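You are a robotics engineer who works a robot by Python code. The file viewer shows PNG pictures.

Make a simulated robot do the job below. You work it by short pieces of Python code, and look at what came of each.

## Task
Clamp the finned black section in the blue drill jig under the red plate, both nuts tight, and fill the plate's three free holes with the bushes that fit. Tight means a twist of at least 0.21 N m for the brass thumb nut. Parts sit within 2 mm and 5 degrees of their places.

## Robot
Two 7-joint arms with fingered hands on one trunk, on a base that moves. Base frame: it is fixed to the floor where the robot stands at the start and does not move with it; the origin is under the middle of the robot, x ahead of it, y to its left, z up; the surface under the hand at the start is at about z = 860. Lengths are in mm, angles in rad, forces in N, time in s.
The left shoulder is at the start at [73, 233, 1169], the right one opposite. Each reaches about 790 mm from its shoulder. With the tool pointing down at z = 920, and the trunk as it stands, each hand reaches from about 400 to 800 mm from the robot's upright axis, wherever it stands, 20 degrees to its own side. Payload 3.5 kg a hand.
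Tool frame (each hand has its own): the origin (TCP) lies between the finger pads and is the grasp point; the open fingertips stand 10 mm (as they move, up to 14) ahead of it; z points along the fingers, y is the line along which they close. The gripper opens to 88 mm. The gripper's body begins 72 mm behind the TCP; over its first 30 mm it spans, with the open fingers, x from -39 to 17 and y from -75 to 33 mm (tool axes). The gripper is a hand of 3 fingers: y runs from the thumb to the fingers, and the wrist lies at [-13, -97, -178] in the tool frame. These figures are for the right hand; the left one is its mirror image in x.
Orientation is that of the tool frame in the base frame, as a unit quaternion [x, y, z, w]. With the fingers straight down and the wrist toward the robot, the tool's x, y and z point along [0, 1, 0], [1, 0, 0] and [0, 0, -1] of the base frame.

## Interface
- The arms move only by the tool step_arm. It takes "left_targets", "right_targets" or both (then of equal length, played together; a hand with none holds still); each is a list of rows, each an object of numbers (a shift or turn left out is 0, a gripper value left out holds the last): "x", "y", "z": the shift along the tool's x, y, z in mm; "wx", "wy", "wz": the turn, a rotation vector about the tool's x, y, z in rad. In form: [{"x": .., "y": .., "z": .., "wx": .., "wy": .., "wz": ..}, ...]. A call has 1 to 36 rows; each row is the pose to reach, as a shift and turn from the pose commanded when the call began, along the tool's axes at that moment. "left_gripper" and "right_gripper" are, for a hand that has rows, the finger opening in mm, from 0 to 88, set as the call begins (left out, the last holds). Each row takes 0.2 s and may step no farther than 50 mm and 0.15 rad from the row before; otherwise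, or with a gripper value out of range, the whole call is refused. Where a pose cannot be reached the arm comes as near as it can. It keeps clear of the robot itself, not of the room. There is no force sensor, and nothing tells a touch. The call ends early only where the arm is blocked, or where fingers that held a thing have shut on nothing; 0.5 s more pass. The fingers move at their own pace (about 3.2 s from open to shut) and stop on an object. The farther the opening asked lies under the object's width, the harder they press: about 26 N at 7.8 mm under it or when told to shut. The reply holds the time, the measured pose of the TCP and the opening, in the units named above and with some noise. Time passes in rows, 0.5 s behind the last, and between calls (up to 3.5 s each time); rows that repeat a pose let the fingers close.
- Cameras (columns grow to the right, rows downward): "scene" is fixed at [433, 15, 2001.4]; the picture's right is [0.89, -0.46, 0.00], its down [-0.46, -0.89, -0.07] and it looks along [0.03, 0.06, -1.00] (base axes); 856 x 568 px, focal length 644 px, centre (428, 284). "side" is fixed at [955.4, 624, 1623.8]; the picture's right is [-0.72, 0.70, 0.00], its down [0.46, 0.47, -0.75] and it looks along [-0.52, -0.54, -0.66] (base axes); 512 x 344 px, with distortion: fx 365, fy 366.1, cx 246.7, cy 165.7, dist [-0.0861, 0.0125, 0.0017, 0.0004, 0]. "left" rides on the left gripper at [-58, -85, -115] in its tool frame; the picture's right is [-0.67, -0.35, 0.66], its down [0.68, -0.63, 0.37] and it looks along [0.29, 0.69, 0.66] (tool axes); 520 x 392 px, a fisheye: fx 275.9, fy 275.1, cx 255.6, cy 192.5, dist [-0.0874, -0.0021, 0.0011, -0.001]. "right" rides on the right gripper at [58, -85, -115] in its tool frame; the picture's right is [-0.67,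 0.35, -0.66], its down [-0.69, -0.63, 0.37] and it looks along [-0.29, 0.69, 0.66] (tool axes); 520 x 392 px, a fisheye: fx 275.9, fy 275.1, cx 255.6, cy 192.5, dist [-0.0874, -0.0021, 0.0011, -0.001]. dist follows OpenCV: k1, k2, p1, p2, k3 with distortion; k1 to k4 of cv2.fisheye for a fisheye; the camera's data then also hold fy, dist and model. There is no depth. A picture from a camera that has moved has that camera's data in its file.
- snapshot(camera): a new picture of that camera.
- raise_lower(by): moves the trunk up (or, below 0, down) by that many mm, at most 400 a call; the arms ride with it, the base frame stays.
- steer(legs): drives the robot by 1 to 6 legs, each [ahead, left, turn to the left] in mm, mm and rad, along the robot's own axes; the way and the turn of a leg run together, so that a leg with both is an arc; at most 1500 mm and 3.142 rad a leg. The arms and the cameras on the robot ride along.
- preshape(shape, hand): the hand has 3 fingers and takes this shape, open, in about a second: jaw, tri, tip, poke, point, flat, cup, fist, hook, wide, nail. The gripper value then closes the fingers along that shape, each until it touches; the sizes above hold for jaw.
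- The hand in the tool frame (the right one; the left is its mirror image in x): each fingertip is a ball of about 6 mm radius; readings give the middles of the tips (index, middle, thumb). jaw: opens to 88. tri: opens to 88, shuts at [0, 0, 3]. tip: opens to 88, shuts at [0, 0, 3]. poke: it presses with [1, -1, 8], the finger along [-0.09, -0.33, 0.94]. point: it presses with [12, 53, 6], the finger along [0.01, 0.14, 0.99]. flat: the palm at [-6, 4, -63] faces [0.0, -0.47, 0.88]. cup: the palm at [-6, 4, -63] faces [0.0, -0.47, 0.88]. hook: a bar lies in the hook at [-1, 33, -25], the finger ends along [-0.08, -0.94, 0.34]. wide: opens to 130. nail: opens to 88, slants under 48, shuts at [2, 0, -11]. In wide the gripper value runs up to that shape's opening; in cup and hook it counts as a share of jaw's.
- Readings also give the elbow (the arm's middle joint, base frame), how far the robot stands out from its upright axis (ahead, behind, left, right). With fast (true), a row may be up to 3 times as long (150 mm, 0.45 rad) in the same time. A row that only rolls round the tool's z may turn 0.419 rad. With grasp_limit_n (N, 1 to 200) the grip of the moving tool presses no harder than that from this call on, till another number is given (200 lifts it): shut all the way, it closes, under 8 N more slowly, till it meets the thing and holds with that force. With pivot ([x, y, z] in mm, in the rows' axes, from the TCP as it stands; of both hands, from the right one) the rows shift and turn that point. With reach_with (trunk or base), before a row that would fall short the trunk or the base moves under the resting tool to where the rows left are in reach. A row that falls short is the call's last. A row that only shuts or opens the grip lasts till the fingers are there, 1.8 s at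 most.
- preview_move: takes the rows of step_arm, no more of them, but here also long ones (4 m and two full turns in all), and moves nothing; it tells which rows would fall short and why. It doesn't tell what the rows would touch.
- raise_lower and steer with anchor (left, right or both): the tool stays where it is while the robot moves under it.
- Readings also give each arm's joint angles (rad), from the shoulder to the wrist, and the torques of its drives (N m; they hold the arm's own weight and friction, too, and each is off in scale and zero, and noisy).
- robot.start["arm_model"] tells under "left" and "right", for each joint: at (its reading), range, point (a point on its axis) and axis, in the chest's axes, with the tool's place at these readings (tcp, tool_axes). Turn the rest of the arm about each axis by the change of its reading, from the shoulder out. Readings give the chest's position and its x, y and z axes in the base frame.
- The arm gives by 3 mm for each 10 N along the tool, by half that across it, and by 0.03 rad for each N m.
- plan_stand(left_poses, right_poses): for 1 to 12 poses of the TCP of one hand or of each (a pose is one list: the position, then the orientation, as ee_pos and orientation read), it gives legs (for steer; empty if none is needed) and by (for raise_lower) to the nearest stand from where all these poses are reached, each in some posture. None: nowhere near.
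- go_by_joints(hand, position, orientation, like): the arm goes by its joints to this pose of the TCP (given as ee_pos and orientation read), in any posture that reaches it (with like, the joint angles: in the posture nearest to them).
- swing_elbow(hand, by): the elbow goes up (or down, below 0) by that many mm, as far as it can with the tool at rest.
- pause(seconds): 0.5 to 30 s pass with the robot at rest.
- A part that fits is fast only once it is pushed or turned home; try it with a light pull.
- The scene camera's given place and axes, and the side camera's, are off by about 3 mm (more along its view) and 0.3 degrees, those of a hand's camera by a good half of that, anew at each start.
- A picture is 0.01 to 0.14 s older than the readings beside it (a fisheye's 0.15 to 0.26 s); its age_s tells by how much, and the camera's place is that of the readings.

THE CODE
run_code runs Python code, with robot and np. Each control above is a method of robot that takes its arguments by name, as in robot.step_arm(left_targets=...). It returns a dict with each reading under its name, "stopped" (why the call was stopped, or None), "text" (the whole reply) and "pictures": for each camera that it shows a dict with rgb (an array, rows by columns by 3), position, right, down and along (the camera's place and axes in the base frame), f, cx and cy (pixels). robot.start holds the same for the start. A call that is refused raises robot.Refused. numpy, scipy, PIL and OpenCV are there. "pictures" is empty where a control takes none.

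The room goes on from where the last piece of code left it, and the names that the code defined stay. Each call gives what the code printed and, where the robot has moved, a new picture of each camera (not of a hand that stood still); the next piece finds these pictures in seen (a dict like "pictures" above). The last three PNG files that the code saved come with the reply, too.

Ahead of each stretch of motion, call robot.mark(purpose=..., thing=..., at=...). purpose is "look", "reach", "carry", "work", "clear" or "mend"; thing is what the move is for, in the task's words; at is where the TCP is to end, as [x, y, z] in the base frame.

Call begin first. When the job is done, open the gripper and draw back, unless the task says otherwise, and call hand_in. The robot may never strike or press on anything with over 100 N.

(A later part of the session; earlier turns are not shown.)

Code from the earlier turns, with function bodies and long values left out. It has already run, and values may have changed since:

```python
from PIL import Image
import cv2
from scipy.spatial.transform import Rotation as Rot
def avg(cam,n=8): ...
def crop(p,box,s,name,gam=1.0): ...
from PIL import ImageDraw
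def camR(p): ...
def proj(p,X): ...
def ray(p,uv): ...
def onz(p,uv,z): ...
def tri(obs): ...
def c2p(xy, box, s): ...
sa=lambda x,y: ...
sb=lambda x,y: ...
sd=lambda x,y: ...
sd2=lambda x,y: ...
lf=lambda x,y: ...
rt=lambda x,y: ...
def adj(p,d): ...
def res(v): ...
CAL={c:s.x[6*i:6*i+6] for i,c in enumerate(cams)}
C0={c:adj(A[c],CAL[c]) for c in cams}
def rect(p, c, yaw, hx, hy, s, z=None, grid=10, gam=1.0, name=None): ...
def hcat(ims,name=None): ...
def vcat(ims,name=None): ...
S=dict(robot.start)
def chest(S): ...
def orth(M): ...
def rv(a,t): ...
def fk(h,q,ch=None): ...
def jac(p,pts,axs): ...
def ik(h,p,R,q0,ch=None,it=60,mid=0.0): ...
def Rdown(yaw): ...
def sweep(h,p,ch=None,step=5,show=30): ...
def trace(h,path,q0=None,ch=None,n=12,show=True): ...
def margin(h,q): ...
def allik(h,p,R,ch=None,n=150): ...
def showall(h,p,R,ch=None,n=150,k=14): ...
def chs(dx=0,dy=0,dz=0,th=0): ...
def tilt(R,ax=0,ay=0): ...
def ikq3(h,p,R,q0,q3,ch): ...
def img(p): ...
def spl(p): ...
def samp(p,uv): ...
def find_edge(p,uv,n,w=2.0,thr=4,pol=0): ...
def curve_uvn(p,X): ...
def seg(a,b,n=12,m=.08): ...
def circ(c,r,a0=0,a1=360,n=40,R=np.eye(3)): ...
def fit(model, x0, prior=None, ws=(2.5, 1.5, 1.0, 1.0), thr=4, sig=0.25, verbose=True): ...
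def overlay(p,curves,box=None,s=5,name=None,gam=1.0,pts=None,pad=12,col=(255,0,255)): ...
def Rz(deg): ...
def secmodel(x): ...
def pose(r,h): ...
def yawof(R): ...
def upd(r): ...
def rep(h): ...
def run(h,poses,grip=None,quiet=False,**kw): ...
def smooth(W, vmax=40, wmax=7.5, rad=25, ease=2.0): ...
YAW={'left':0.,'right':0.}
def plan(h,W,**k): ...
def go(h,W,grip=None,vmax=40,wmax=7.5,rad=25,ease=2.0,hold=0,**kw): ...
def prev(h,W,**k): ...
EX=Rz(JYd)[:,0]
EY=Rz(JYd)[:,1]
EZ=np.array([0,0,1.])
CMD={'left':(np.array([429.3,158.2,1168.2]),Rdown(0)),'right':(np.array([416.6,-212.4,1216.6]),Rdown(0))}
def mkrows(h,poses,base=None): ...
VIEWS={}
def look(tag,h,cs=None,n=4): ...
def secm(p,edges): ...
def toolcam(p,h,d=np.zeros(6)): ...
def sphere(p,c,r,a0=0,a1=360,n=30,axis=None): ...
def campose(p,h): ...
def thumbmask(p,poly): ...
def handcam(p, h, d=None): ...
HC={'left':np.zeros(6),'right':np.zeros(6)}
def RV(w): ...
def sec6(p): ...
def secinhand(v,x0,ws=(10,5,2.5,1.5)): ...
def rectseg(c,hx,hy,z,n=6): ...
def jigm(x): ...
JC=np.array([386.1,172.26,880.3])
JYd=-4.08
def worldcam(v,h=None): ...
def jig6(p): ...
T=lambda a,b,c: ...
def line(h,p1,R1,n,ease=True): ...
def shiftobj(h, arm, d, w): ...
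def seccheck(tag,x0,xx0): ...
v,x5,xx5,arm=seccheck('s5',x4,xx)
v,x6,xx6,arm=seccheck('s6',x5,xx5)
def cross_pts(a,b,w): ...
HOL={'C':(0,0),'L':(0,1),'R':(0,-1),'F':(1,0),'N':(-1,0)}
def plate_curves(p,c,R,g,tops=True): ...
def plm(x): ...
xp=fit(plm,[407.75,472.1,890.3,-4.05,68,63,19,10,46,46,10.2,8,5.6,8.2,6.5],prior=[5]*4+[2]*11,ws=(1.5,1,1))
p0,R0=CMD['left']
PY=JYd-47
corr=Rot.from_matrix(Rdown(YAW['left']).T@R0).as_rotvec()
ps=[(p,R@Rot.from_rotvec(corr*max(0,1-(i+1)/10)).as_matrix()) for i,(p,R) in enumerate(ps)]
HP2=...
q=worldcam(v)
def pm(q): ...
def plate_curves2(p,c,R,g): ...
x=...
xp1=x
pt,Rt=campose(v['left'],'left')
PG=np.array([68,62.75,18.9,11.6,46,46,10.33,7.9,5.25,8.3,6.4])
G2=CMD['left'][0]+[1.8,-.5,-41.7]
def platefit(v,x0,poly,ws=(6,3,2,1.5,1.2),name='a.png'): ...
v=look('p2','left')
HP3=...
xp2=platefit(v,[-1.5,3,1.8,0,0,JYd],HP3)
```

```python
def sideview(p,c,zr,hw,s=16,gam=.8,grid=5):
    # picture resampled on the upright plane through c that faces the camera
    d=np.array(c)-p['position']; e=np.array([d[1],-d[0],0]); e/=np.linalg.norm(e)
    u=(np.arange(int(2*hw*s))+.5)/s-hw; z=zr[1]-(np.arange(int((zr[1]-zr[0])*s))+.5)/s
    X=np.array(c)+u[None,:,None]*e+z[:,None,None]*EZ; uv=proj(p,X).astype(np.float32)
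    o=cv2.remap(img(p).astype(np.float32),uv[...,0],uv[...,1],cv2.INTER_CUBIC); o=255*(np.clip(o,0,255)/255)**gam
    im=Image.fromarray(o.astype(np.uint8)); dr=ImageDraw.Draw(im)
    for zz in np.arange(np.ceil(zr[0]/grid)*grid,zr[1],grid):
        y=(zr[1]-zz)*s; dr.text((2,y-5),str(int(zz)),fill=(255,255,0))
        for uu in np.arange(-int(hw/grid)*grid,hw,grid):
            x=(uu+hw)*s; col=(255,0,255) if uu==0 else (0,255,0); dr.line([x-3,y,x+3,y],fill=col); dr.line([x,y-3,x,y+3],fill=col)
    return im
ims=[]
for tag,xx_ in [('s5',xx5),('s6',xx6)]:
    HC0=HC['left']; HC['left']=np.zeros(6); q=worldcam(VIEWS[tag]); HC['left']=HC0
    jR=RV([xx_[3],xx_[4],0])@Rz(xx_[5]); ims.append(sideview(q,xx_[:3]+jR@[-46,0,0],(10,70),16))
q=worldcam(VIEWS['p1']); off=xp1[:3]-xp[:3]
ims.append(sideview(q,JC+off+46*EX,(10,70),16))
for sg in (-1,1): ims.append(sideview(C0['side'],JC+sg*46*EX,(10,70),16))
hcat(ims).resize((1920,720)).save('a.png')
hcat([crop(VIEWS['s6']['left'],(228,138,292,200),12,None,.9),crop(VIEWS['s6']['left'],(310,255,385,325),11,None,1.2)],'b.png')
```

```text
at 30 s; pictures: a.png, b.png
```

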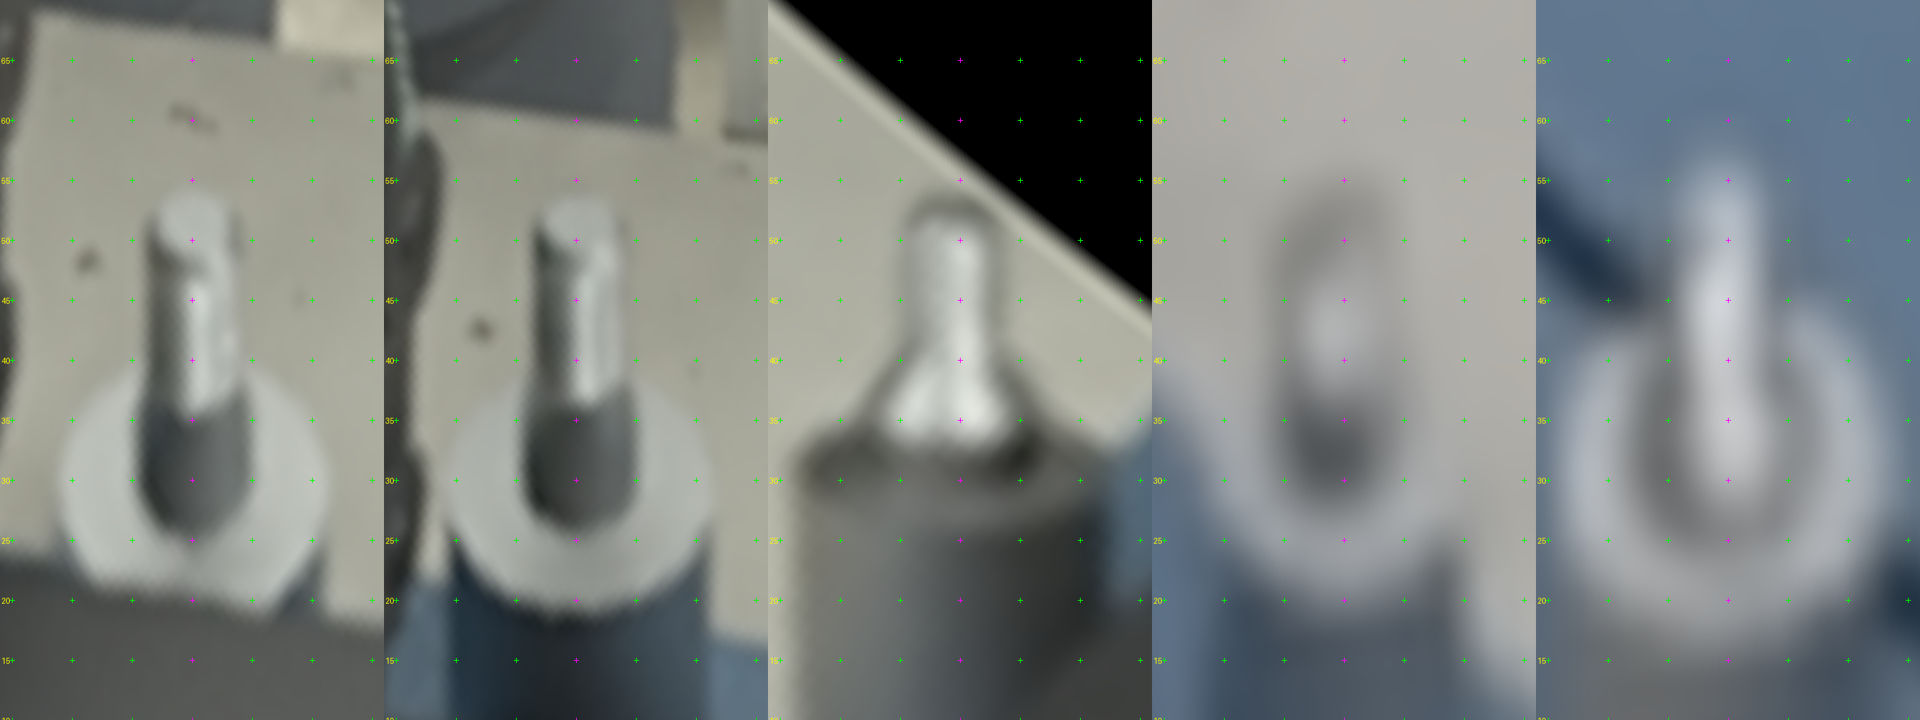

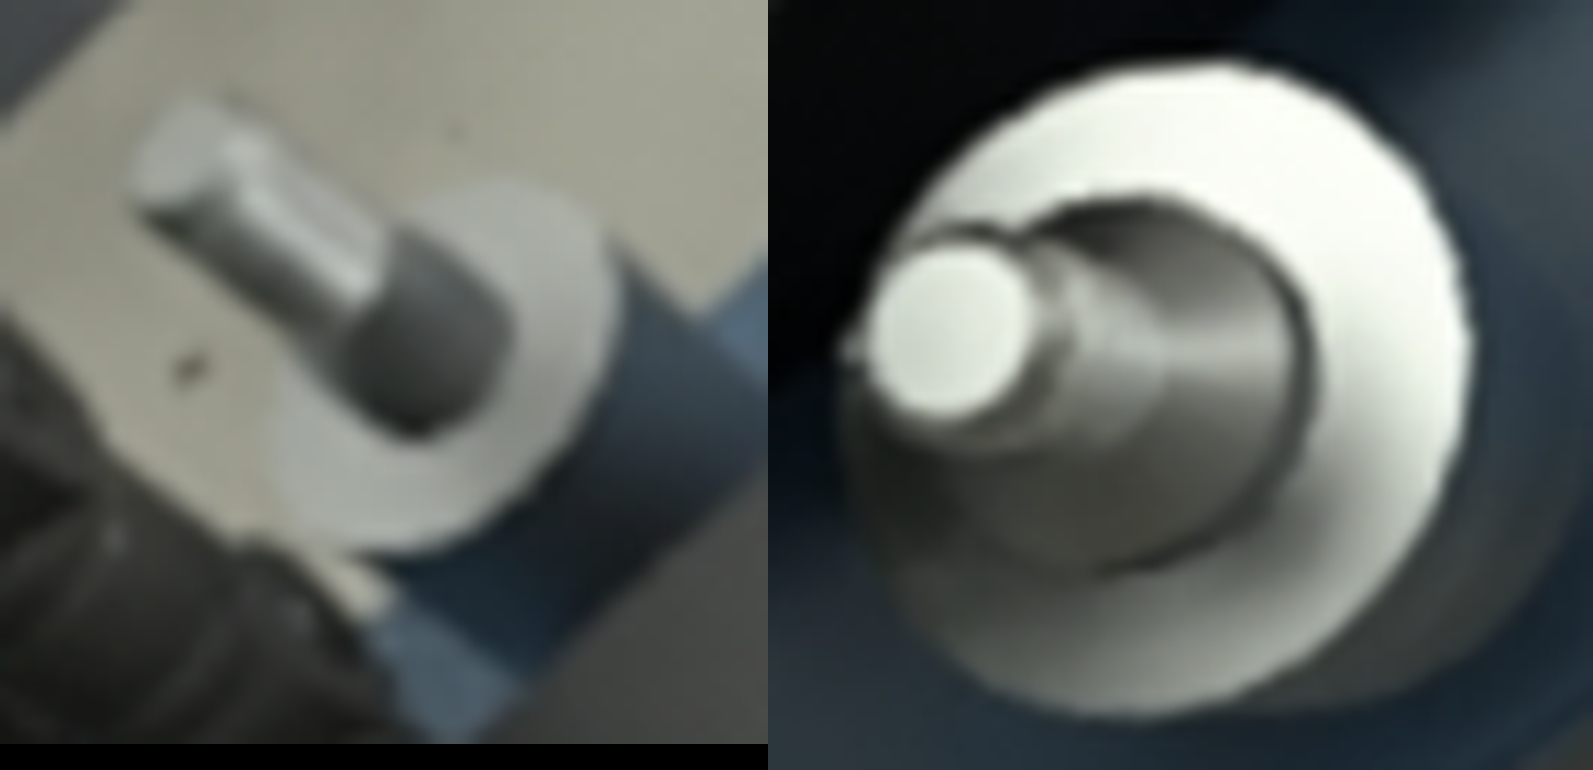

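```python
PL2=np.array([385.5,171.9,922.])
robot.mark(purpose='carry',thing='red plate',at=PL2.tolist())
W=[(G2+[0,0,50],PY),(G2+[-6,-80,90],PY),(PL2+[1,15,62],PY-.7),(PL2+34*EZ,PY-.7)]
r=go('left',W,vmax=26,ease=3,rad=25)
v=look('p3','left')
xp3=platefit(v,xp2+[0,0,0,0,0,-.7],HP3)
crop(v['left'],(130,0,520,392),3.5,'b.png',.8)
```

```text
t=34.6 left pos [384.8 171.7 958.1] yaw -51.6 err [-0.7 -0.2  2.1] rot [-0.03 -0.25  0.21] open 55.2 stopped None
   q [ 0.8   1.26 -1.04  2.23  1.28 -0.92  0.56] tq [9.55 6.66 7.94 2.23 0.02 0.51 0.11] tips [[-4.3, 38.0, 4.4], [8.7, 37.8, 3.7], [-0.2, -32.4, 2.1]]
fit [-0.03  0.76  2.07  1.65 -1.81 -4.66] 
 sd [0.06 0.03 0.06 0.06 0.11 0.04] n 149 med px 0.147
at 35 s; pictures: scene, left, side, a.png, b.png
```

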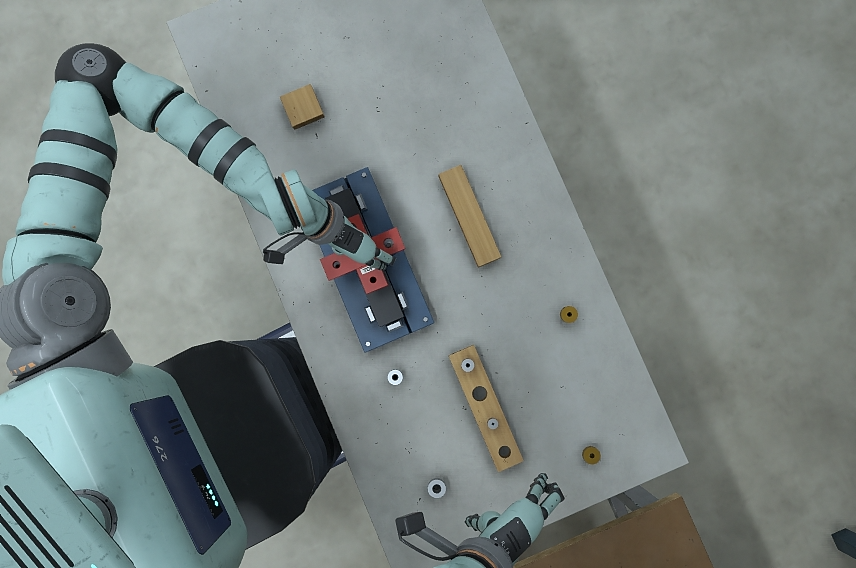

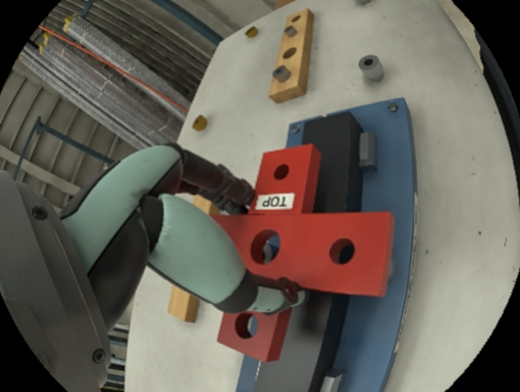

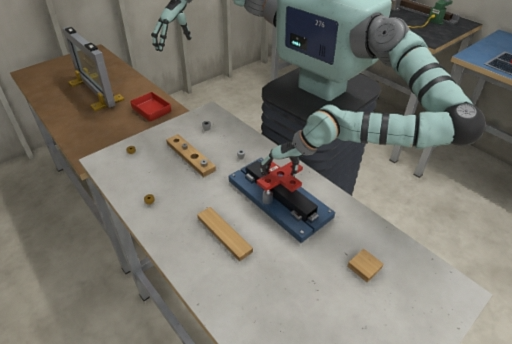

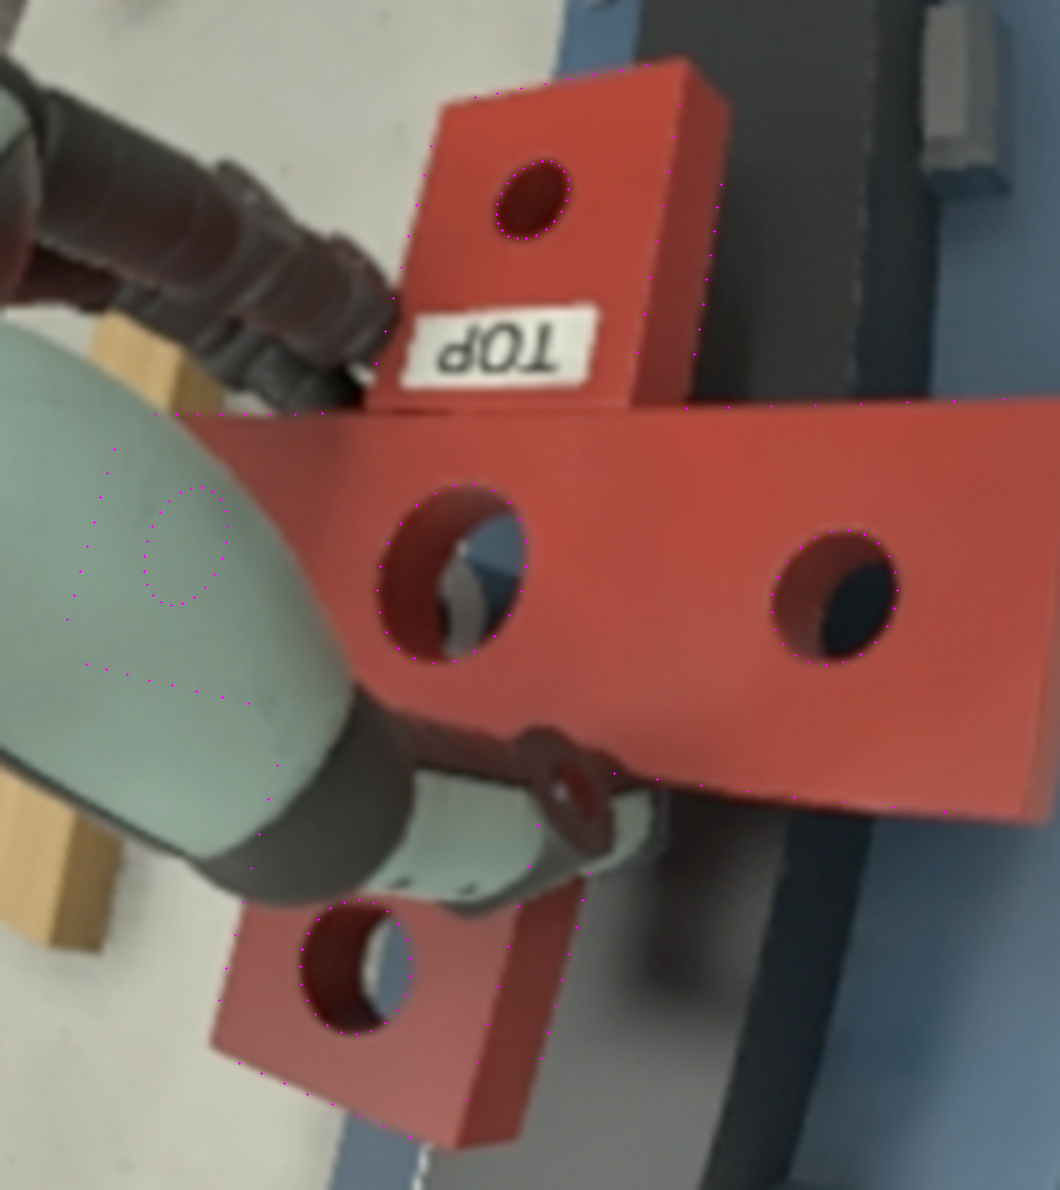

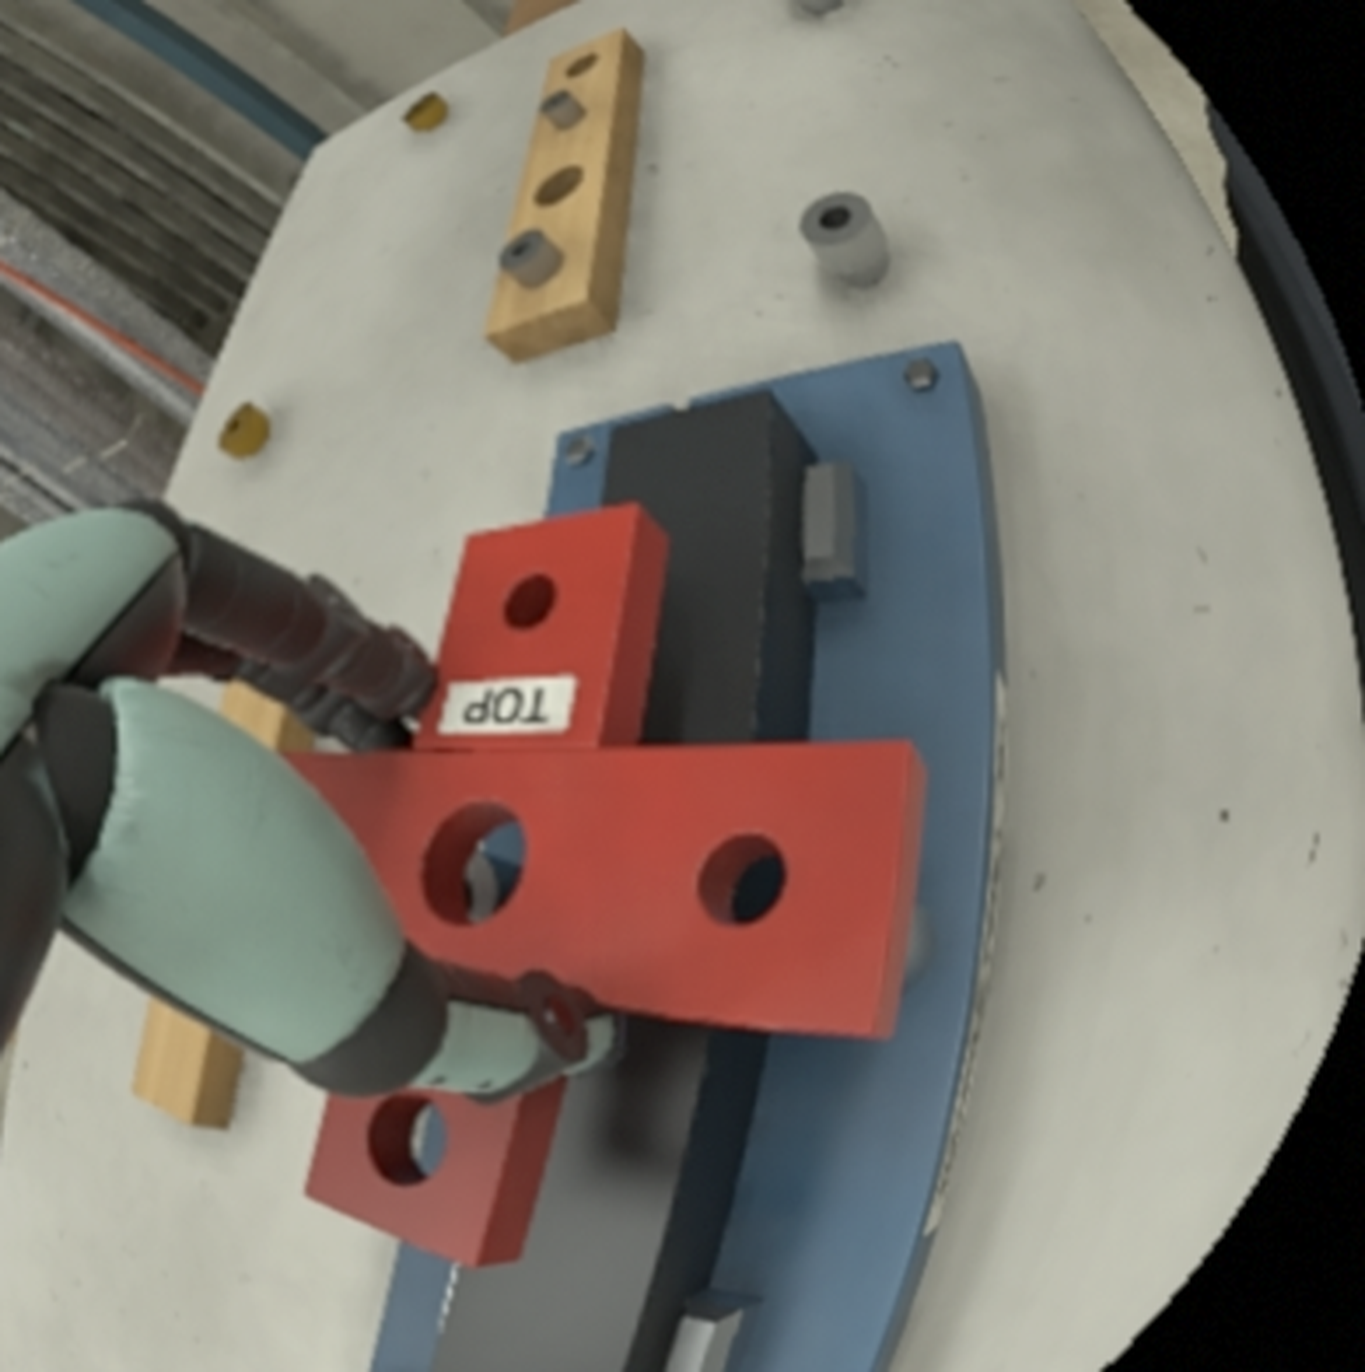

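```python
q=worldcam(v); thumbmask(q,HP3); pt,Rt=campose(v['left'],'left')
def jigB(p):
    def m(x):
        R=RV([x[3],x[4],0])@Rz(x[5]); hw,hl=66.,150.
        L=[seg((-hw,-hl,0),(-hw,-70,0),12,.05),seg((-hw,-hl,0),(0,-hl,0),14),seg((35,-hl,0),(hw,-hl,0),8),seg((hw,-hl,0),(hw,-115,0),8),seg((hw,85,0),(hw,115,0),8),
           seg((-22.5,-120,30),(-22.5,-40,30),14),seg((-22.5,25,30),(-22.5,70,30),14),seg((22.5,-120,30),(22.5,-92,30),8),seg((-22.5,-120,30),(22.5,-120,30),10),seg((-hw,60,0),(-hw,75,0),5)]
        return [(p,X@R.T+x[:3]) for X in L]
    return m
m=jigB(q); xj3=fit(m,[383.5,172,884,0,0,JYd],prior=[9,9,9,.3,.3,1],ws=(4,2,1.5,1.2),thr=2.5)
overlay(q,[X for p,X in m(xj3)],s=4,name='a.png',gam=.7)
jR=RV([xj3[3],xj3[4],0])@Rz(xj3[5]); rel=jR.T@(pt+xp3[:3]-xj3[:3]); print('hand cam: plate in jig',rel,xp3[3:]-xj3[3:])
qs=adj(v['scene'],CAL['scene']); qd=adj(v['side'],CAL['side'])
def polymask(p,poly):
    m=np.ones(p['rgb'].shape[:2],np.uint8); cv2.fillPoly(m,[np.array(poly,np.int32)],0); p['mask']=m.astype(bool)
polymask(qs,[(300,200),(345,205),(352,224),(372,236),(396,260),(384,273),(362,268),(335,253),(300,240)])
polymask(qd,[(262,155),(305,140),(303,175),(292,175),(290,163),(278,166),(272,178),(262,176)])
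def m2(x): return sum([plate_curves(p,JC+Rz(JYd)@x[:3],RV([x[3],x[4],0])@Rz(x[5]),PG) for p in (qs,qd)],[])
x=fit(m2,np.r_[rel,xp3[3:]],prior=[5,5,5,.3,.3,2],ws=(1.5,1,1))
hcat([overlay(p,[X for pp,X in m2(x) if pp is p]+[circ(JC+s_*46*EX+52*EZ,3,n=10) for s_ in (-1,1)],s=9) for p in (qs,qd)],'b.png')
```

```text
fit [383.8  172.45 882.75  -0.04  -0.41  -3.93] 
 sd [0.15 0.26 0.27 0.1  0.08 0.06] n 97 med px 0.162
hand cam: plate in jig [ 0.38  0.76 77.53] [ 1.69 -1.4  -0.72]
fit [ 1.63 -0.43 76.88  1.91 -2.21 -4.61] 
 sd [0.07 0.07 0.23 0.32 0.26 0.08] n 197 med px 0.112
at 35 s; pictures: a.png, b.png
```

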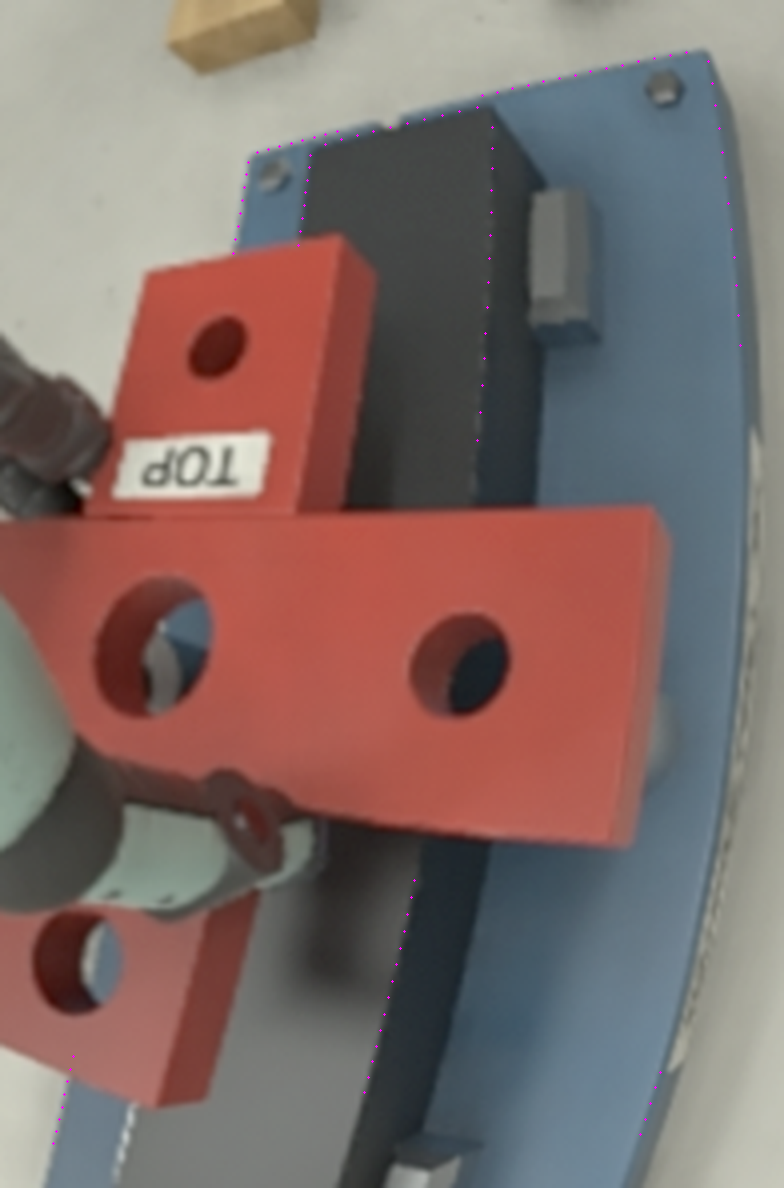

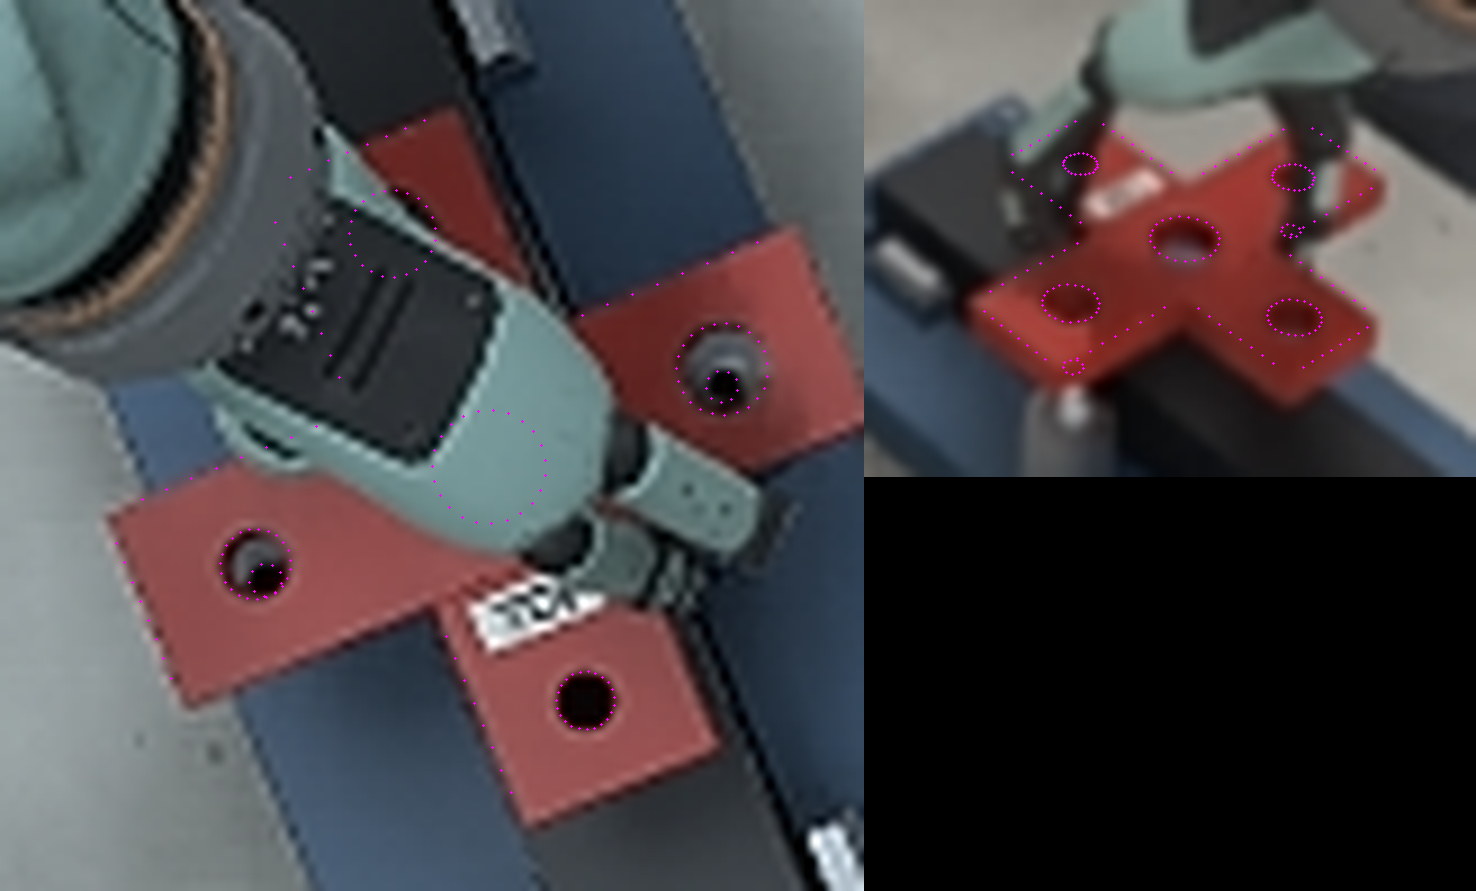

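```python
p0,R0=CMD['left']
p1,R1=shiftobj('left',xp3[:3],Rz(JYd)@[-1.1,.1,-35.6],[-1.7,1.8,.55])
r=run('left',[(p1+[0,0,z],R1) for z in (33,29,24,19,14,9,5,2,.5,0)])
v=look('p4','left')
xp4=platefit(v,np.r_[xp3[:3],0,0,JYd],HP3)
qs=adj(v['scene'],CAL['scene']); qd=adj(v['side'],CAL['side'])
polymask(qs,np.array([(300,200),(345,205),(352,224),(372,236),(396,260),(384,273),(362,268),(335,253),(300,240)])+[2,2])
polymask(qd,np.array([(262,155),(305,140),(303,175),(292,175),(290,163),(278,166),(272,178),(262,176)])+[0,9])
x=fit(m2,[0,0,42,0,0,JYd],prior=[5,5,5,.5,.5,2],ws=(1.5,1,1))
hcat([overlay(p,[X for pp,X in m2(x) if pp is p]+[circ(JC+s_*46*EX+52*EZ,3,n=10) for s_ in (-1,1)],s=9) for p in (qs,qd)],'b.png')
```

```text
t=36.7 left pos [382.2 171.3 925.2] yaw -51.0 err [-2.15 -0.72  4.78] rot [ 0.13 -0.04  0.24] open 55.2 stopped None
   q [ 0.74  1.21 -1.07  2.15  1.25 -0.85  0.5 ] tq [8.14 5.63 5.92 2.41 0.27 0.13 0.09] tips [[-4.3, 38.0, 4.4], [8.7, 37.8, 3.7], [-0.2, -32.4, 2.1]]
fit [-0.05  0.8   2.33 -0.03  0.15 -4.36] 
 sd [0.05 0.03 0.07 0.06 0.12 0.04] n 143 med px 0.132
fit [ 1.1  -0.34 43.49 -0.4   0.24 -4.33] 
 sd [0.07 0.07 0.22 0.33 0.25 0.09] n 218 med px 0.149
at 37 s; pictures: scene, left, side, a.png, b.png
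```

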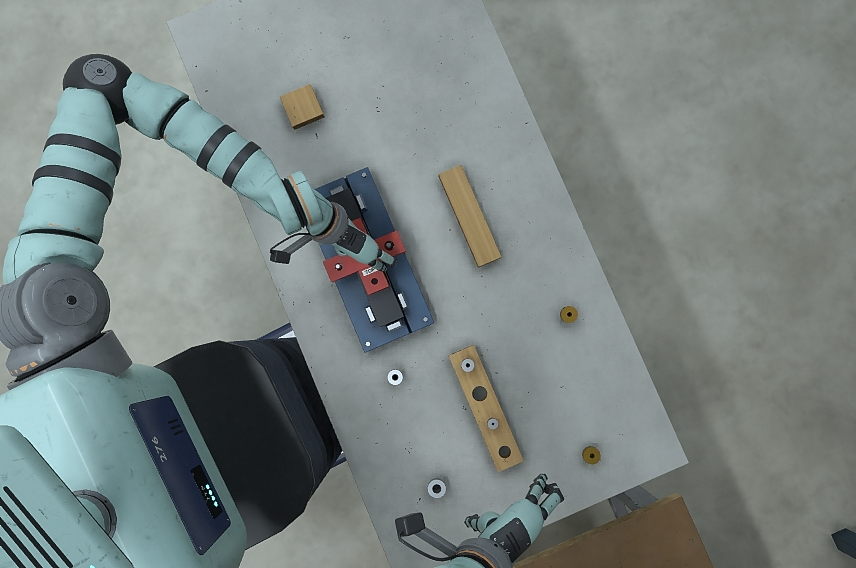

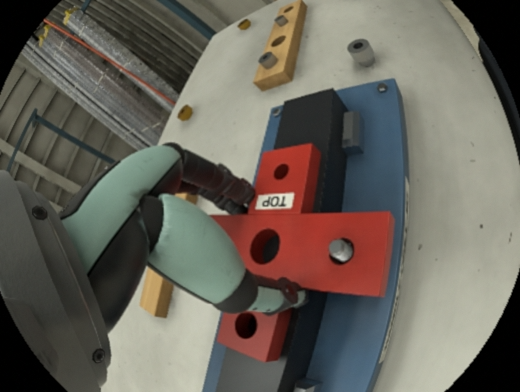

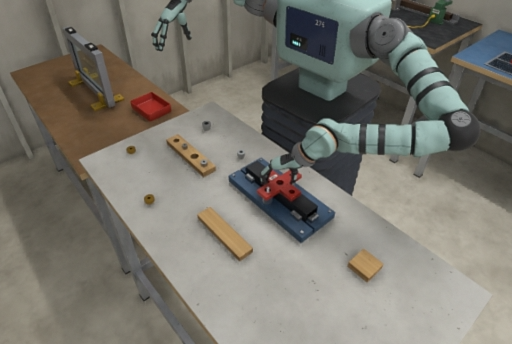

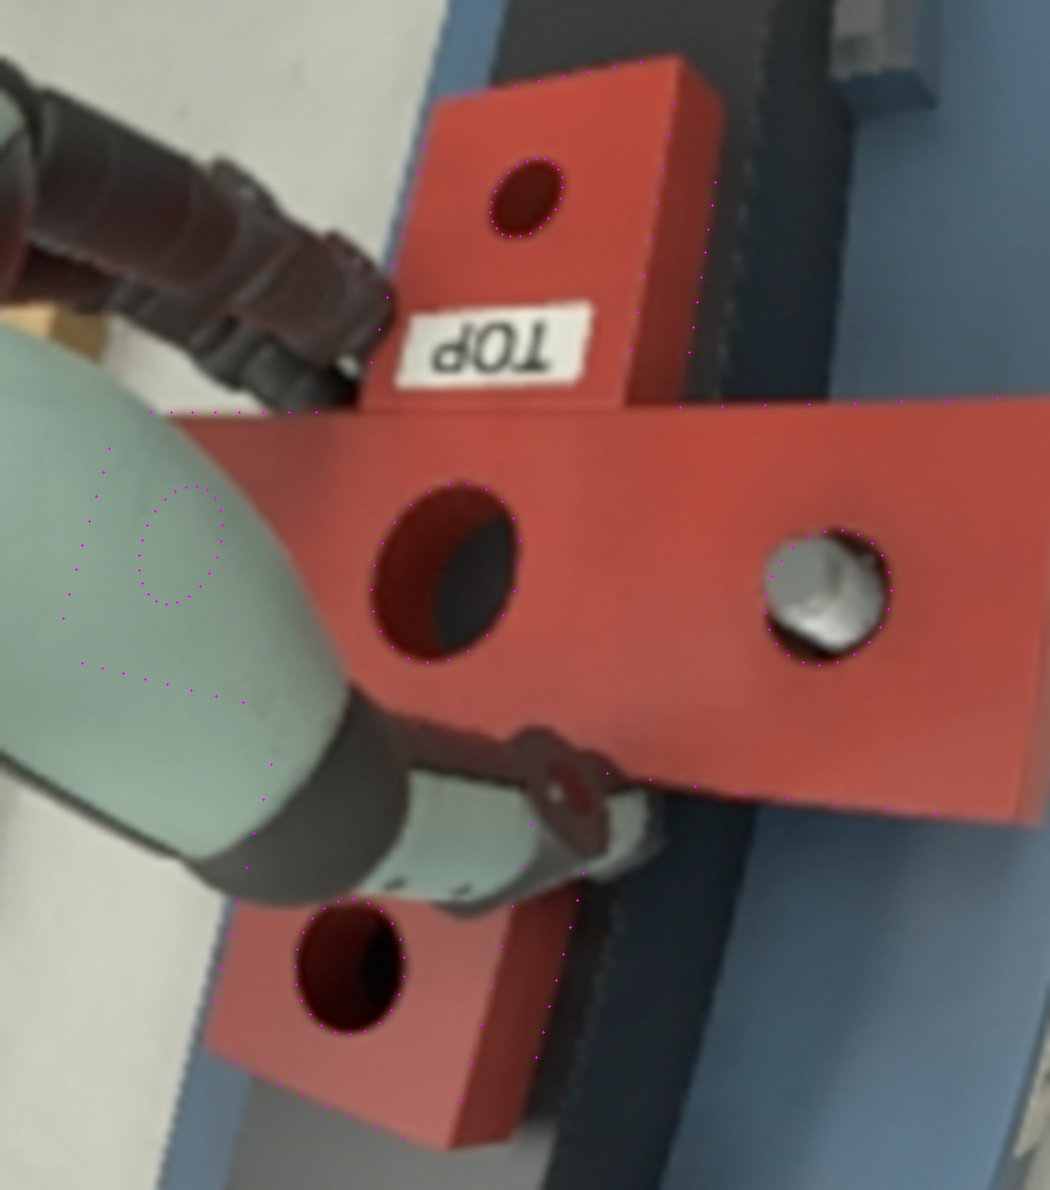

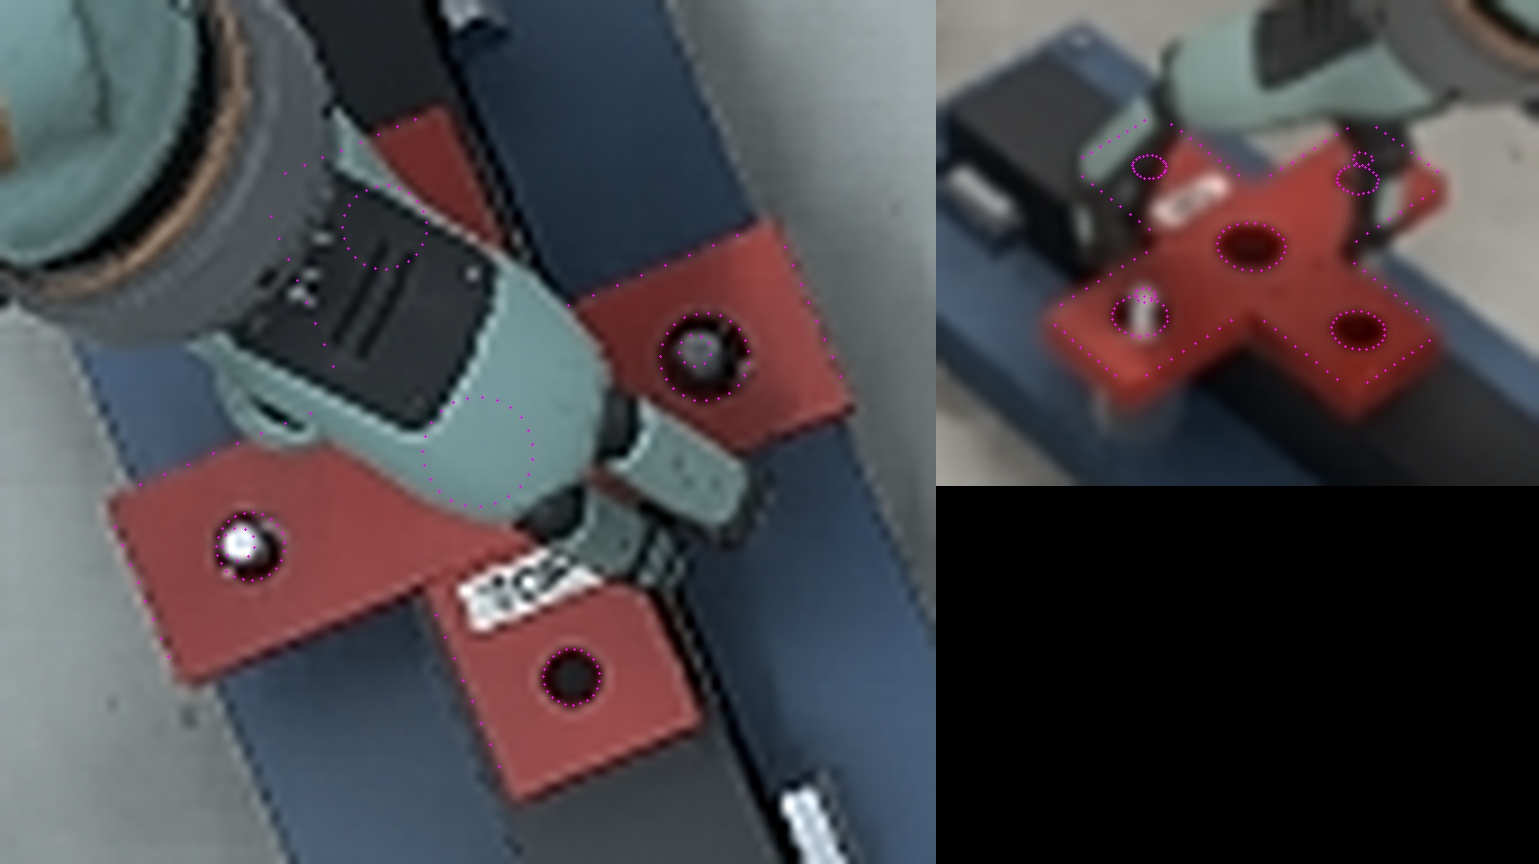

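```python
p0,R0=CMD['left']; p1=p0-0.9*EX+0.2*EY-0.4*EZ
r=run('left',[(p1,R0)])
robot.mark(purpose='clear',thing='red plate',at=[370.,470.,1120.])
r=run('left',[(p1,R0)],grip=78)
v=look('p5','left')
xp5=platefit(v,xp4,HP2)
qs=adj(v['scene'],CAL['scene']); qd=adj(v['side'],CAL['side'])
polymask(qs,np.array([(300,200),(345,205),(352,224),(372,236),(396,260),(384,277),(362,268),(335,253),(300,240)])+[2,2])
polymask(qd,np.array([(262,155),(305,140),(306,175),(292,175),(290,163),(278,166),(272,178),(260,176)])+[0,9])
x=fit(m2,[0,0,42,0,0,JYd],prior=[5,5,5,.5,.5,2],ws=(1.5,1,1))
def label(q,off,name=None):
    u=np.linspace(80,-80,1600); z=np.linspace(4,-24,280)
    X=JC+off-66*EX+u[None,:,None]*EY+z[:,None,None]*EZ; uv=proj(q,X).astype(np.float32)
    o=cv2.remap(img(q).astype(np.float32),uv[...,0],uv[...,1],cv2.INTER_CUBIC)
    return Image.fromarray(np.clip(o*1.4,0,255).astype(np.uint8))
vcat([label(worldcam(VIEWS[t]),np.array([-2.8,0,3])) for t in ['p3','p4','p5']],'b.png')
```

```text
t=37.1 left pos [381.7 171.3 925.2] yaw -51.2 err [-1.77 -0.98  5.18] rot [ 0.16 -0.15  0.02] open 55.1 stopped None
   q [ 0.74  1.22 -1.07  2.15  1.25 -0.85  0.5 ] tq [7.11 6.37 5.61 2.55 0.26 0.08 0.12] tips [[-4.1, 38.8, 4.7], [8.7, 37.8, 3.7], [-0.2, -32.4, 2.1]]
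t=38.6 left pos [381.3 171.4 921.6] yaw -51.1 err [-2.17 -0.88  1.58] rot [ 0.02 -0.08  0.13] open 79.5 stopped None
   q [ 0.73  1.21 -1.07  2.15  1.24 -0.85  0.5 ] tq [9.34 6.08 7.09 2.3  0.08 0.33 0.06] tips [[-4.7, 50.1, 1.4], [8.6, 45.0, 4.3], [0.4, -47.7, 1.6]]
fit [ 0.38  1.06  4.92 -0.1   0.21 -5.23] 
 sd [0.06 0.03 0.06 0.06 0.12 0.04] n 132 med px 0.144
Traceback (most recent call last):
  File "code31", line 11, in <module>
    x=fit(m2,[0,0,42,0,0,JYd],prior=[5,5,5,.5,.5,2],ws=(1.5,1,1))
  File "code9", line 40, in fit
    s=least_squares(f,x,loss='cauchy',f_scale=1.5,x_scale='jac'); x=s.x
  File "code9", line 37, in f
    r=[(((proj(it[0],it[1])-e)*n).sum(1)/sig)[ok] for it,(e,n,ok) in zip(model(x),M)]
          ~~~~~~~~~~~~~~~~~^~
ValueError: operands could not be broadcast together with shapes (24,2) (8,2)
at 39 s; pictures: scene, left, side, a.png
```

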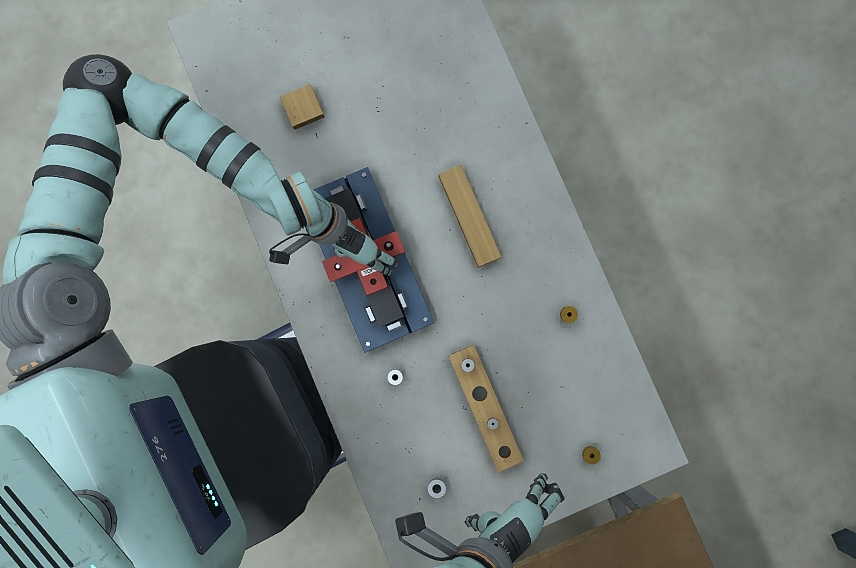

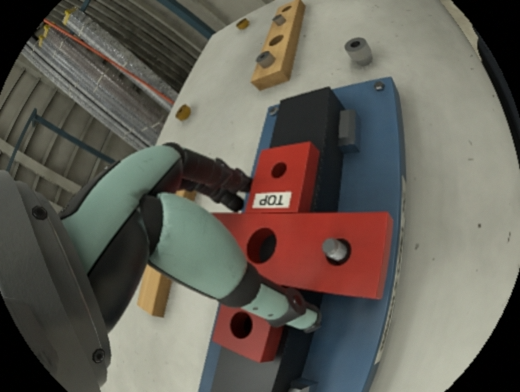

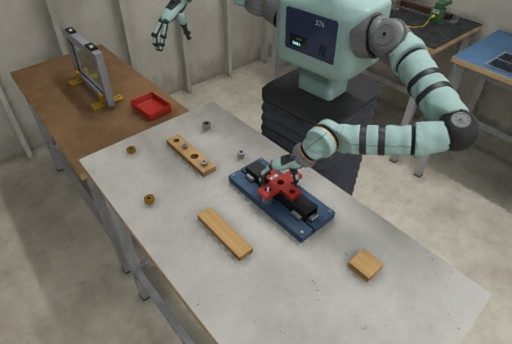

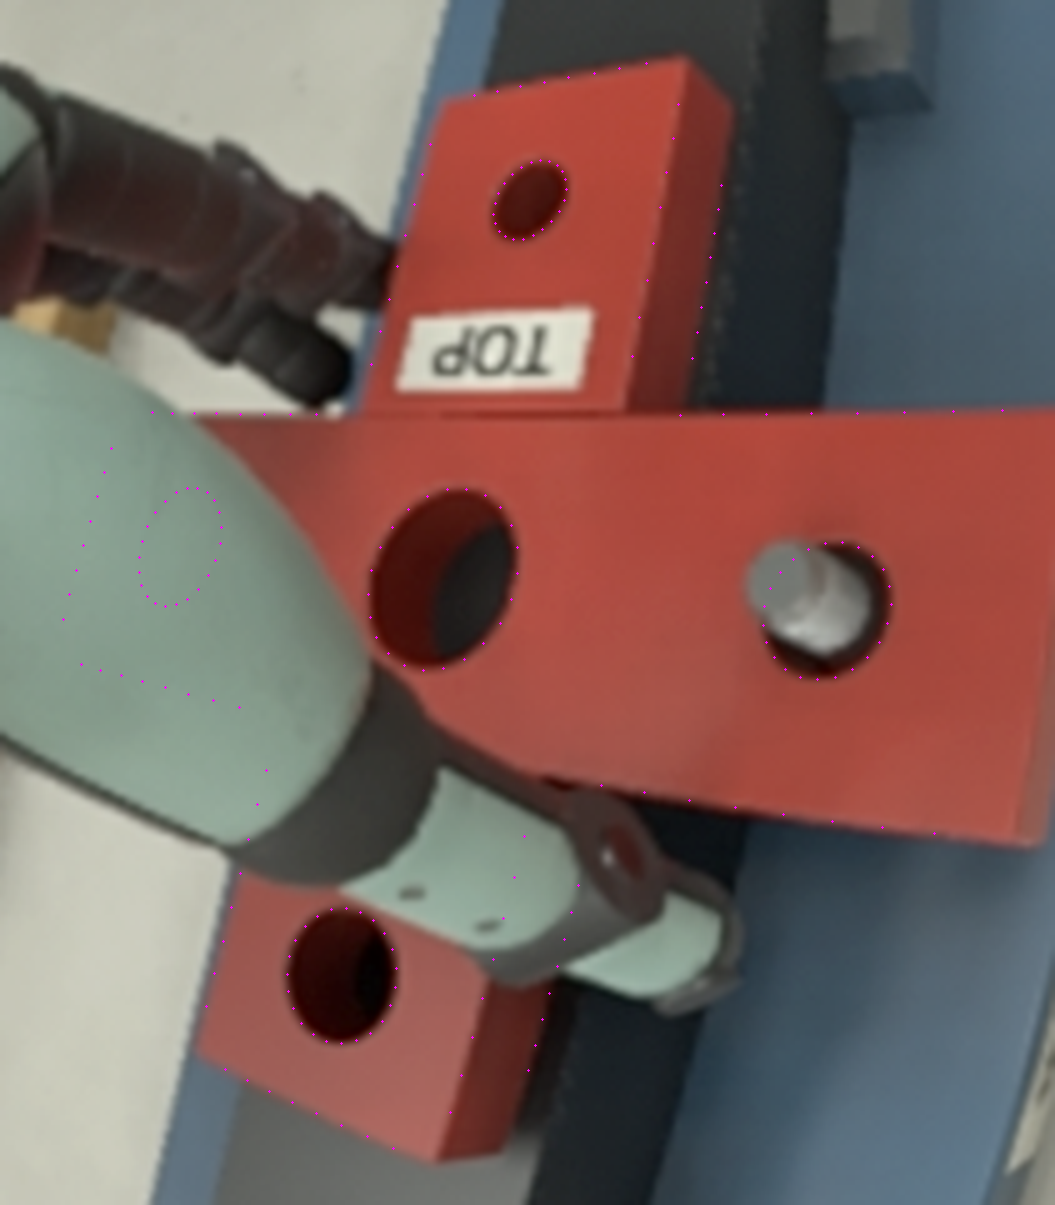

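```python
print('table',[onz(C0['scene'],np.array(u),860)[:2] for u in [(168,22),(388,567),(688,463),(484,0)]])
def chs2(dx=0,dy=0,low=False,th=0):
    t,R=chest(robot.start) if low else chest(S); Z=Rz(th); return (Z@t+[dx,dy,0],Z@R)
def yrange(h,p,ch,y0=20):
    q0=np.array(S[h+'_joint angles']); p0=fk(h,q0,ch)[0]
    for t in np.linspace(0,1,15): q0,e=ik(h,p0+(np.array(p)-p0)*t,Rdown(y0*t),q0,ch,mid=.1)
    if e>1: return None
    o=[]
    for sg in (-1,1):
        q=q0
        for y in range(0,361,5):
            q,e=ik(h,np.array(p,float),Rdown(y0+sg*y),q,ch,mid=.1)
            if e>1 or q[3]<.45 or margin(h,q).min()<.06: break
        o.append(y0+sg*(y-5))
    return o
for low in (False,True):
  for dx,dy in [(0,0),(0,120),(0,200),(0,260),(30,200),(-50,200)]:
    ch=chs2(dx,dy,low)
    print(low,dx,dy,[yrange('right',p,ch,y0) for p,y0 in [((432,169,935),35),((340,176,935),35),((658,-77,872),5),((579,-310,872),-15),((338,-35,880),10),((452,-181,888),0),((389,218,930),35)]])
def label(q,off,name=None):
    u=np.linspace(80,-80,1600); z=np.linspace(4,-24,280)
    X=JC+off-66*EX+u[None,:,None]*EY+z[:,None,None]*EZ; uv=proj(q,X).astype(np.float32)
    o=cv2.remap(img(q).astype(np.float32),uv[...,0],uv[...,1],cv2.INTER_CUBIC)
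    return Image.fromarray(np.clip(o*1.4,0,255).astype(np.uint8))
vcat([label(worldcam(VIEWS[t]),np.array([-2.8,0,3])) for t in ['p3','p4','p5']],'b.png')
```

```text
table [array([259.59, 728.73]), array([ 177.99, -321.7 ]), array([ 724.71, -402.73]), array([793.18, 500.78])]
False 0 0 [[-35, 70], [-35, 165], [-15, 20], [-100, 20], None, None, [-10, 75]]
False 0 120 [[-120, 175], None, [-45, 15], [-100, 0], None, None, [-105, 185]]
False 0 200 [[30, 195], None, [-50, 5], [-85, -15], None, [-5, 35], None]
False 0 260 [[30, 80], None, None, None, None, [-20, 15], None]
False 30 200 [None, None, [-70, 15], [-105, -10], None, [0, 35], None]
False -50 200 [[-125, 60], None, None, None, None, [-25, 20], [-150, 195]]
True 0 0 [[-60, 70], [-70, 85], [-55, 30], [-140, 20], None, None, [-35, 75]]
True 0 120 [[-275, 70], [-260, 230], [-80, 20], [-130, 5], None, [-10, 30], [-270, 80]]
True 0 200 [[-280, 70], [40, 30], [-85, 15], [-120, -10], None, [-35, 20], [-270, 80]]
True 0 260 [[-285, 60], None, [-90, 5], None, None, [-340, 10], [-275, 75]]
True 30 200 [[-275, 75], None, [-105, 20], [-135, -5], None, [-25, 20], [-265, 215]]
True -50 200 [[-285, 60], [-275, 75], [-55, 5], [-90, -15], None, [-330, 15], [-280, 70]]
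at 39 s; pictures: b.png
```

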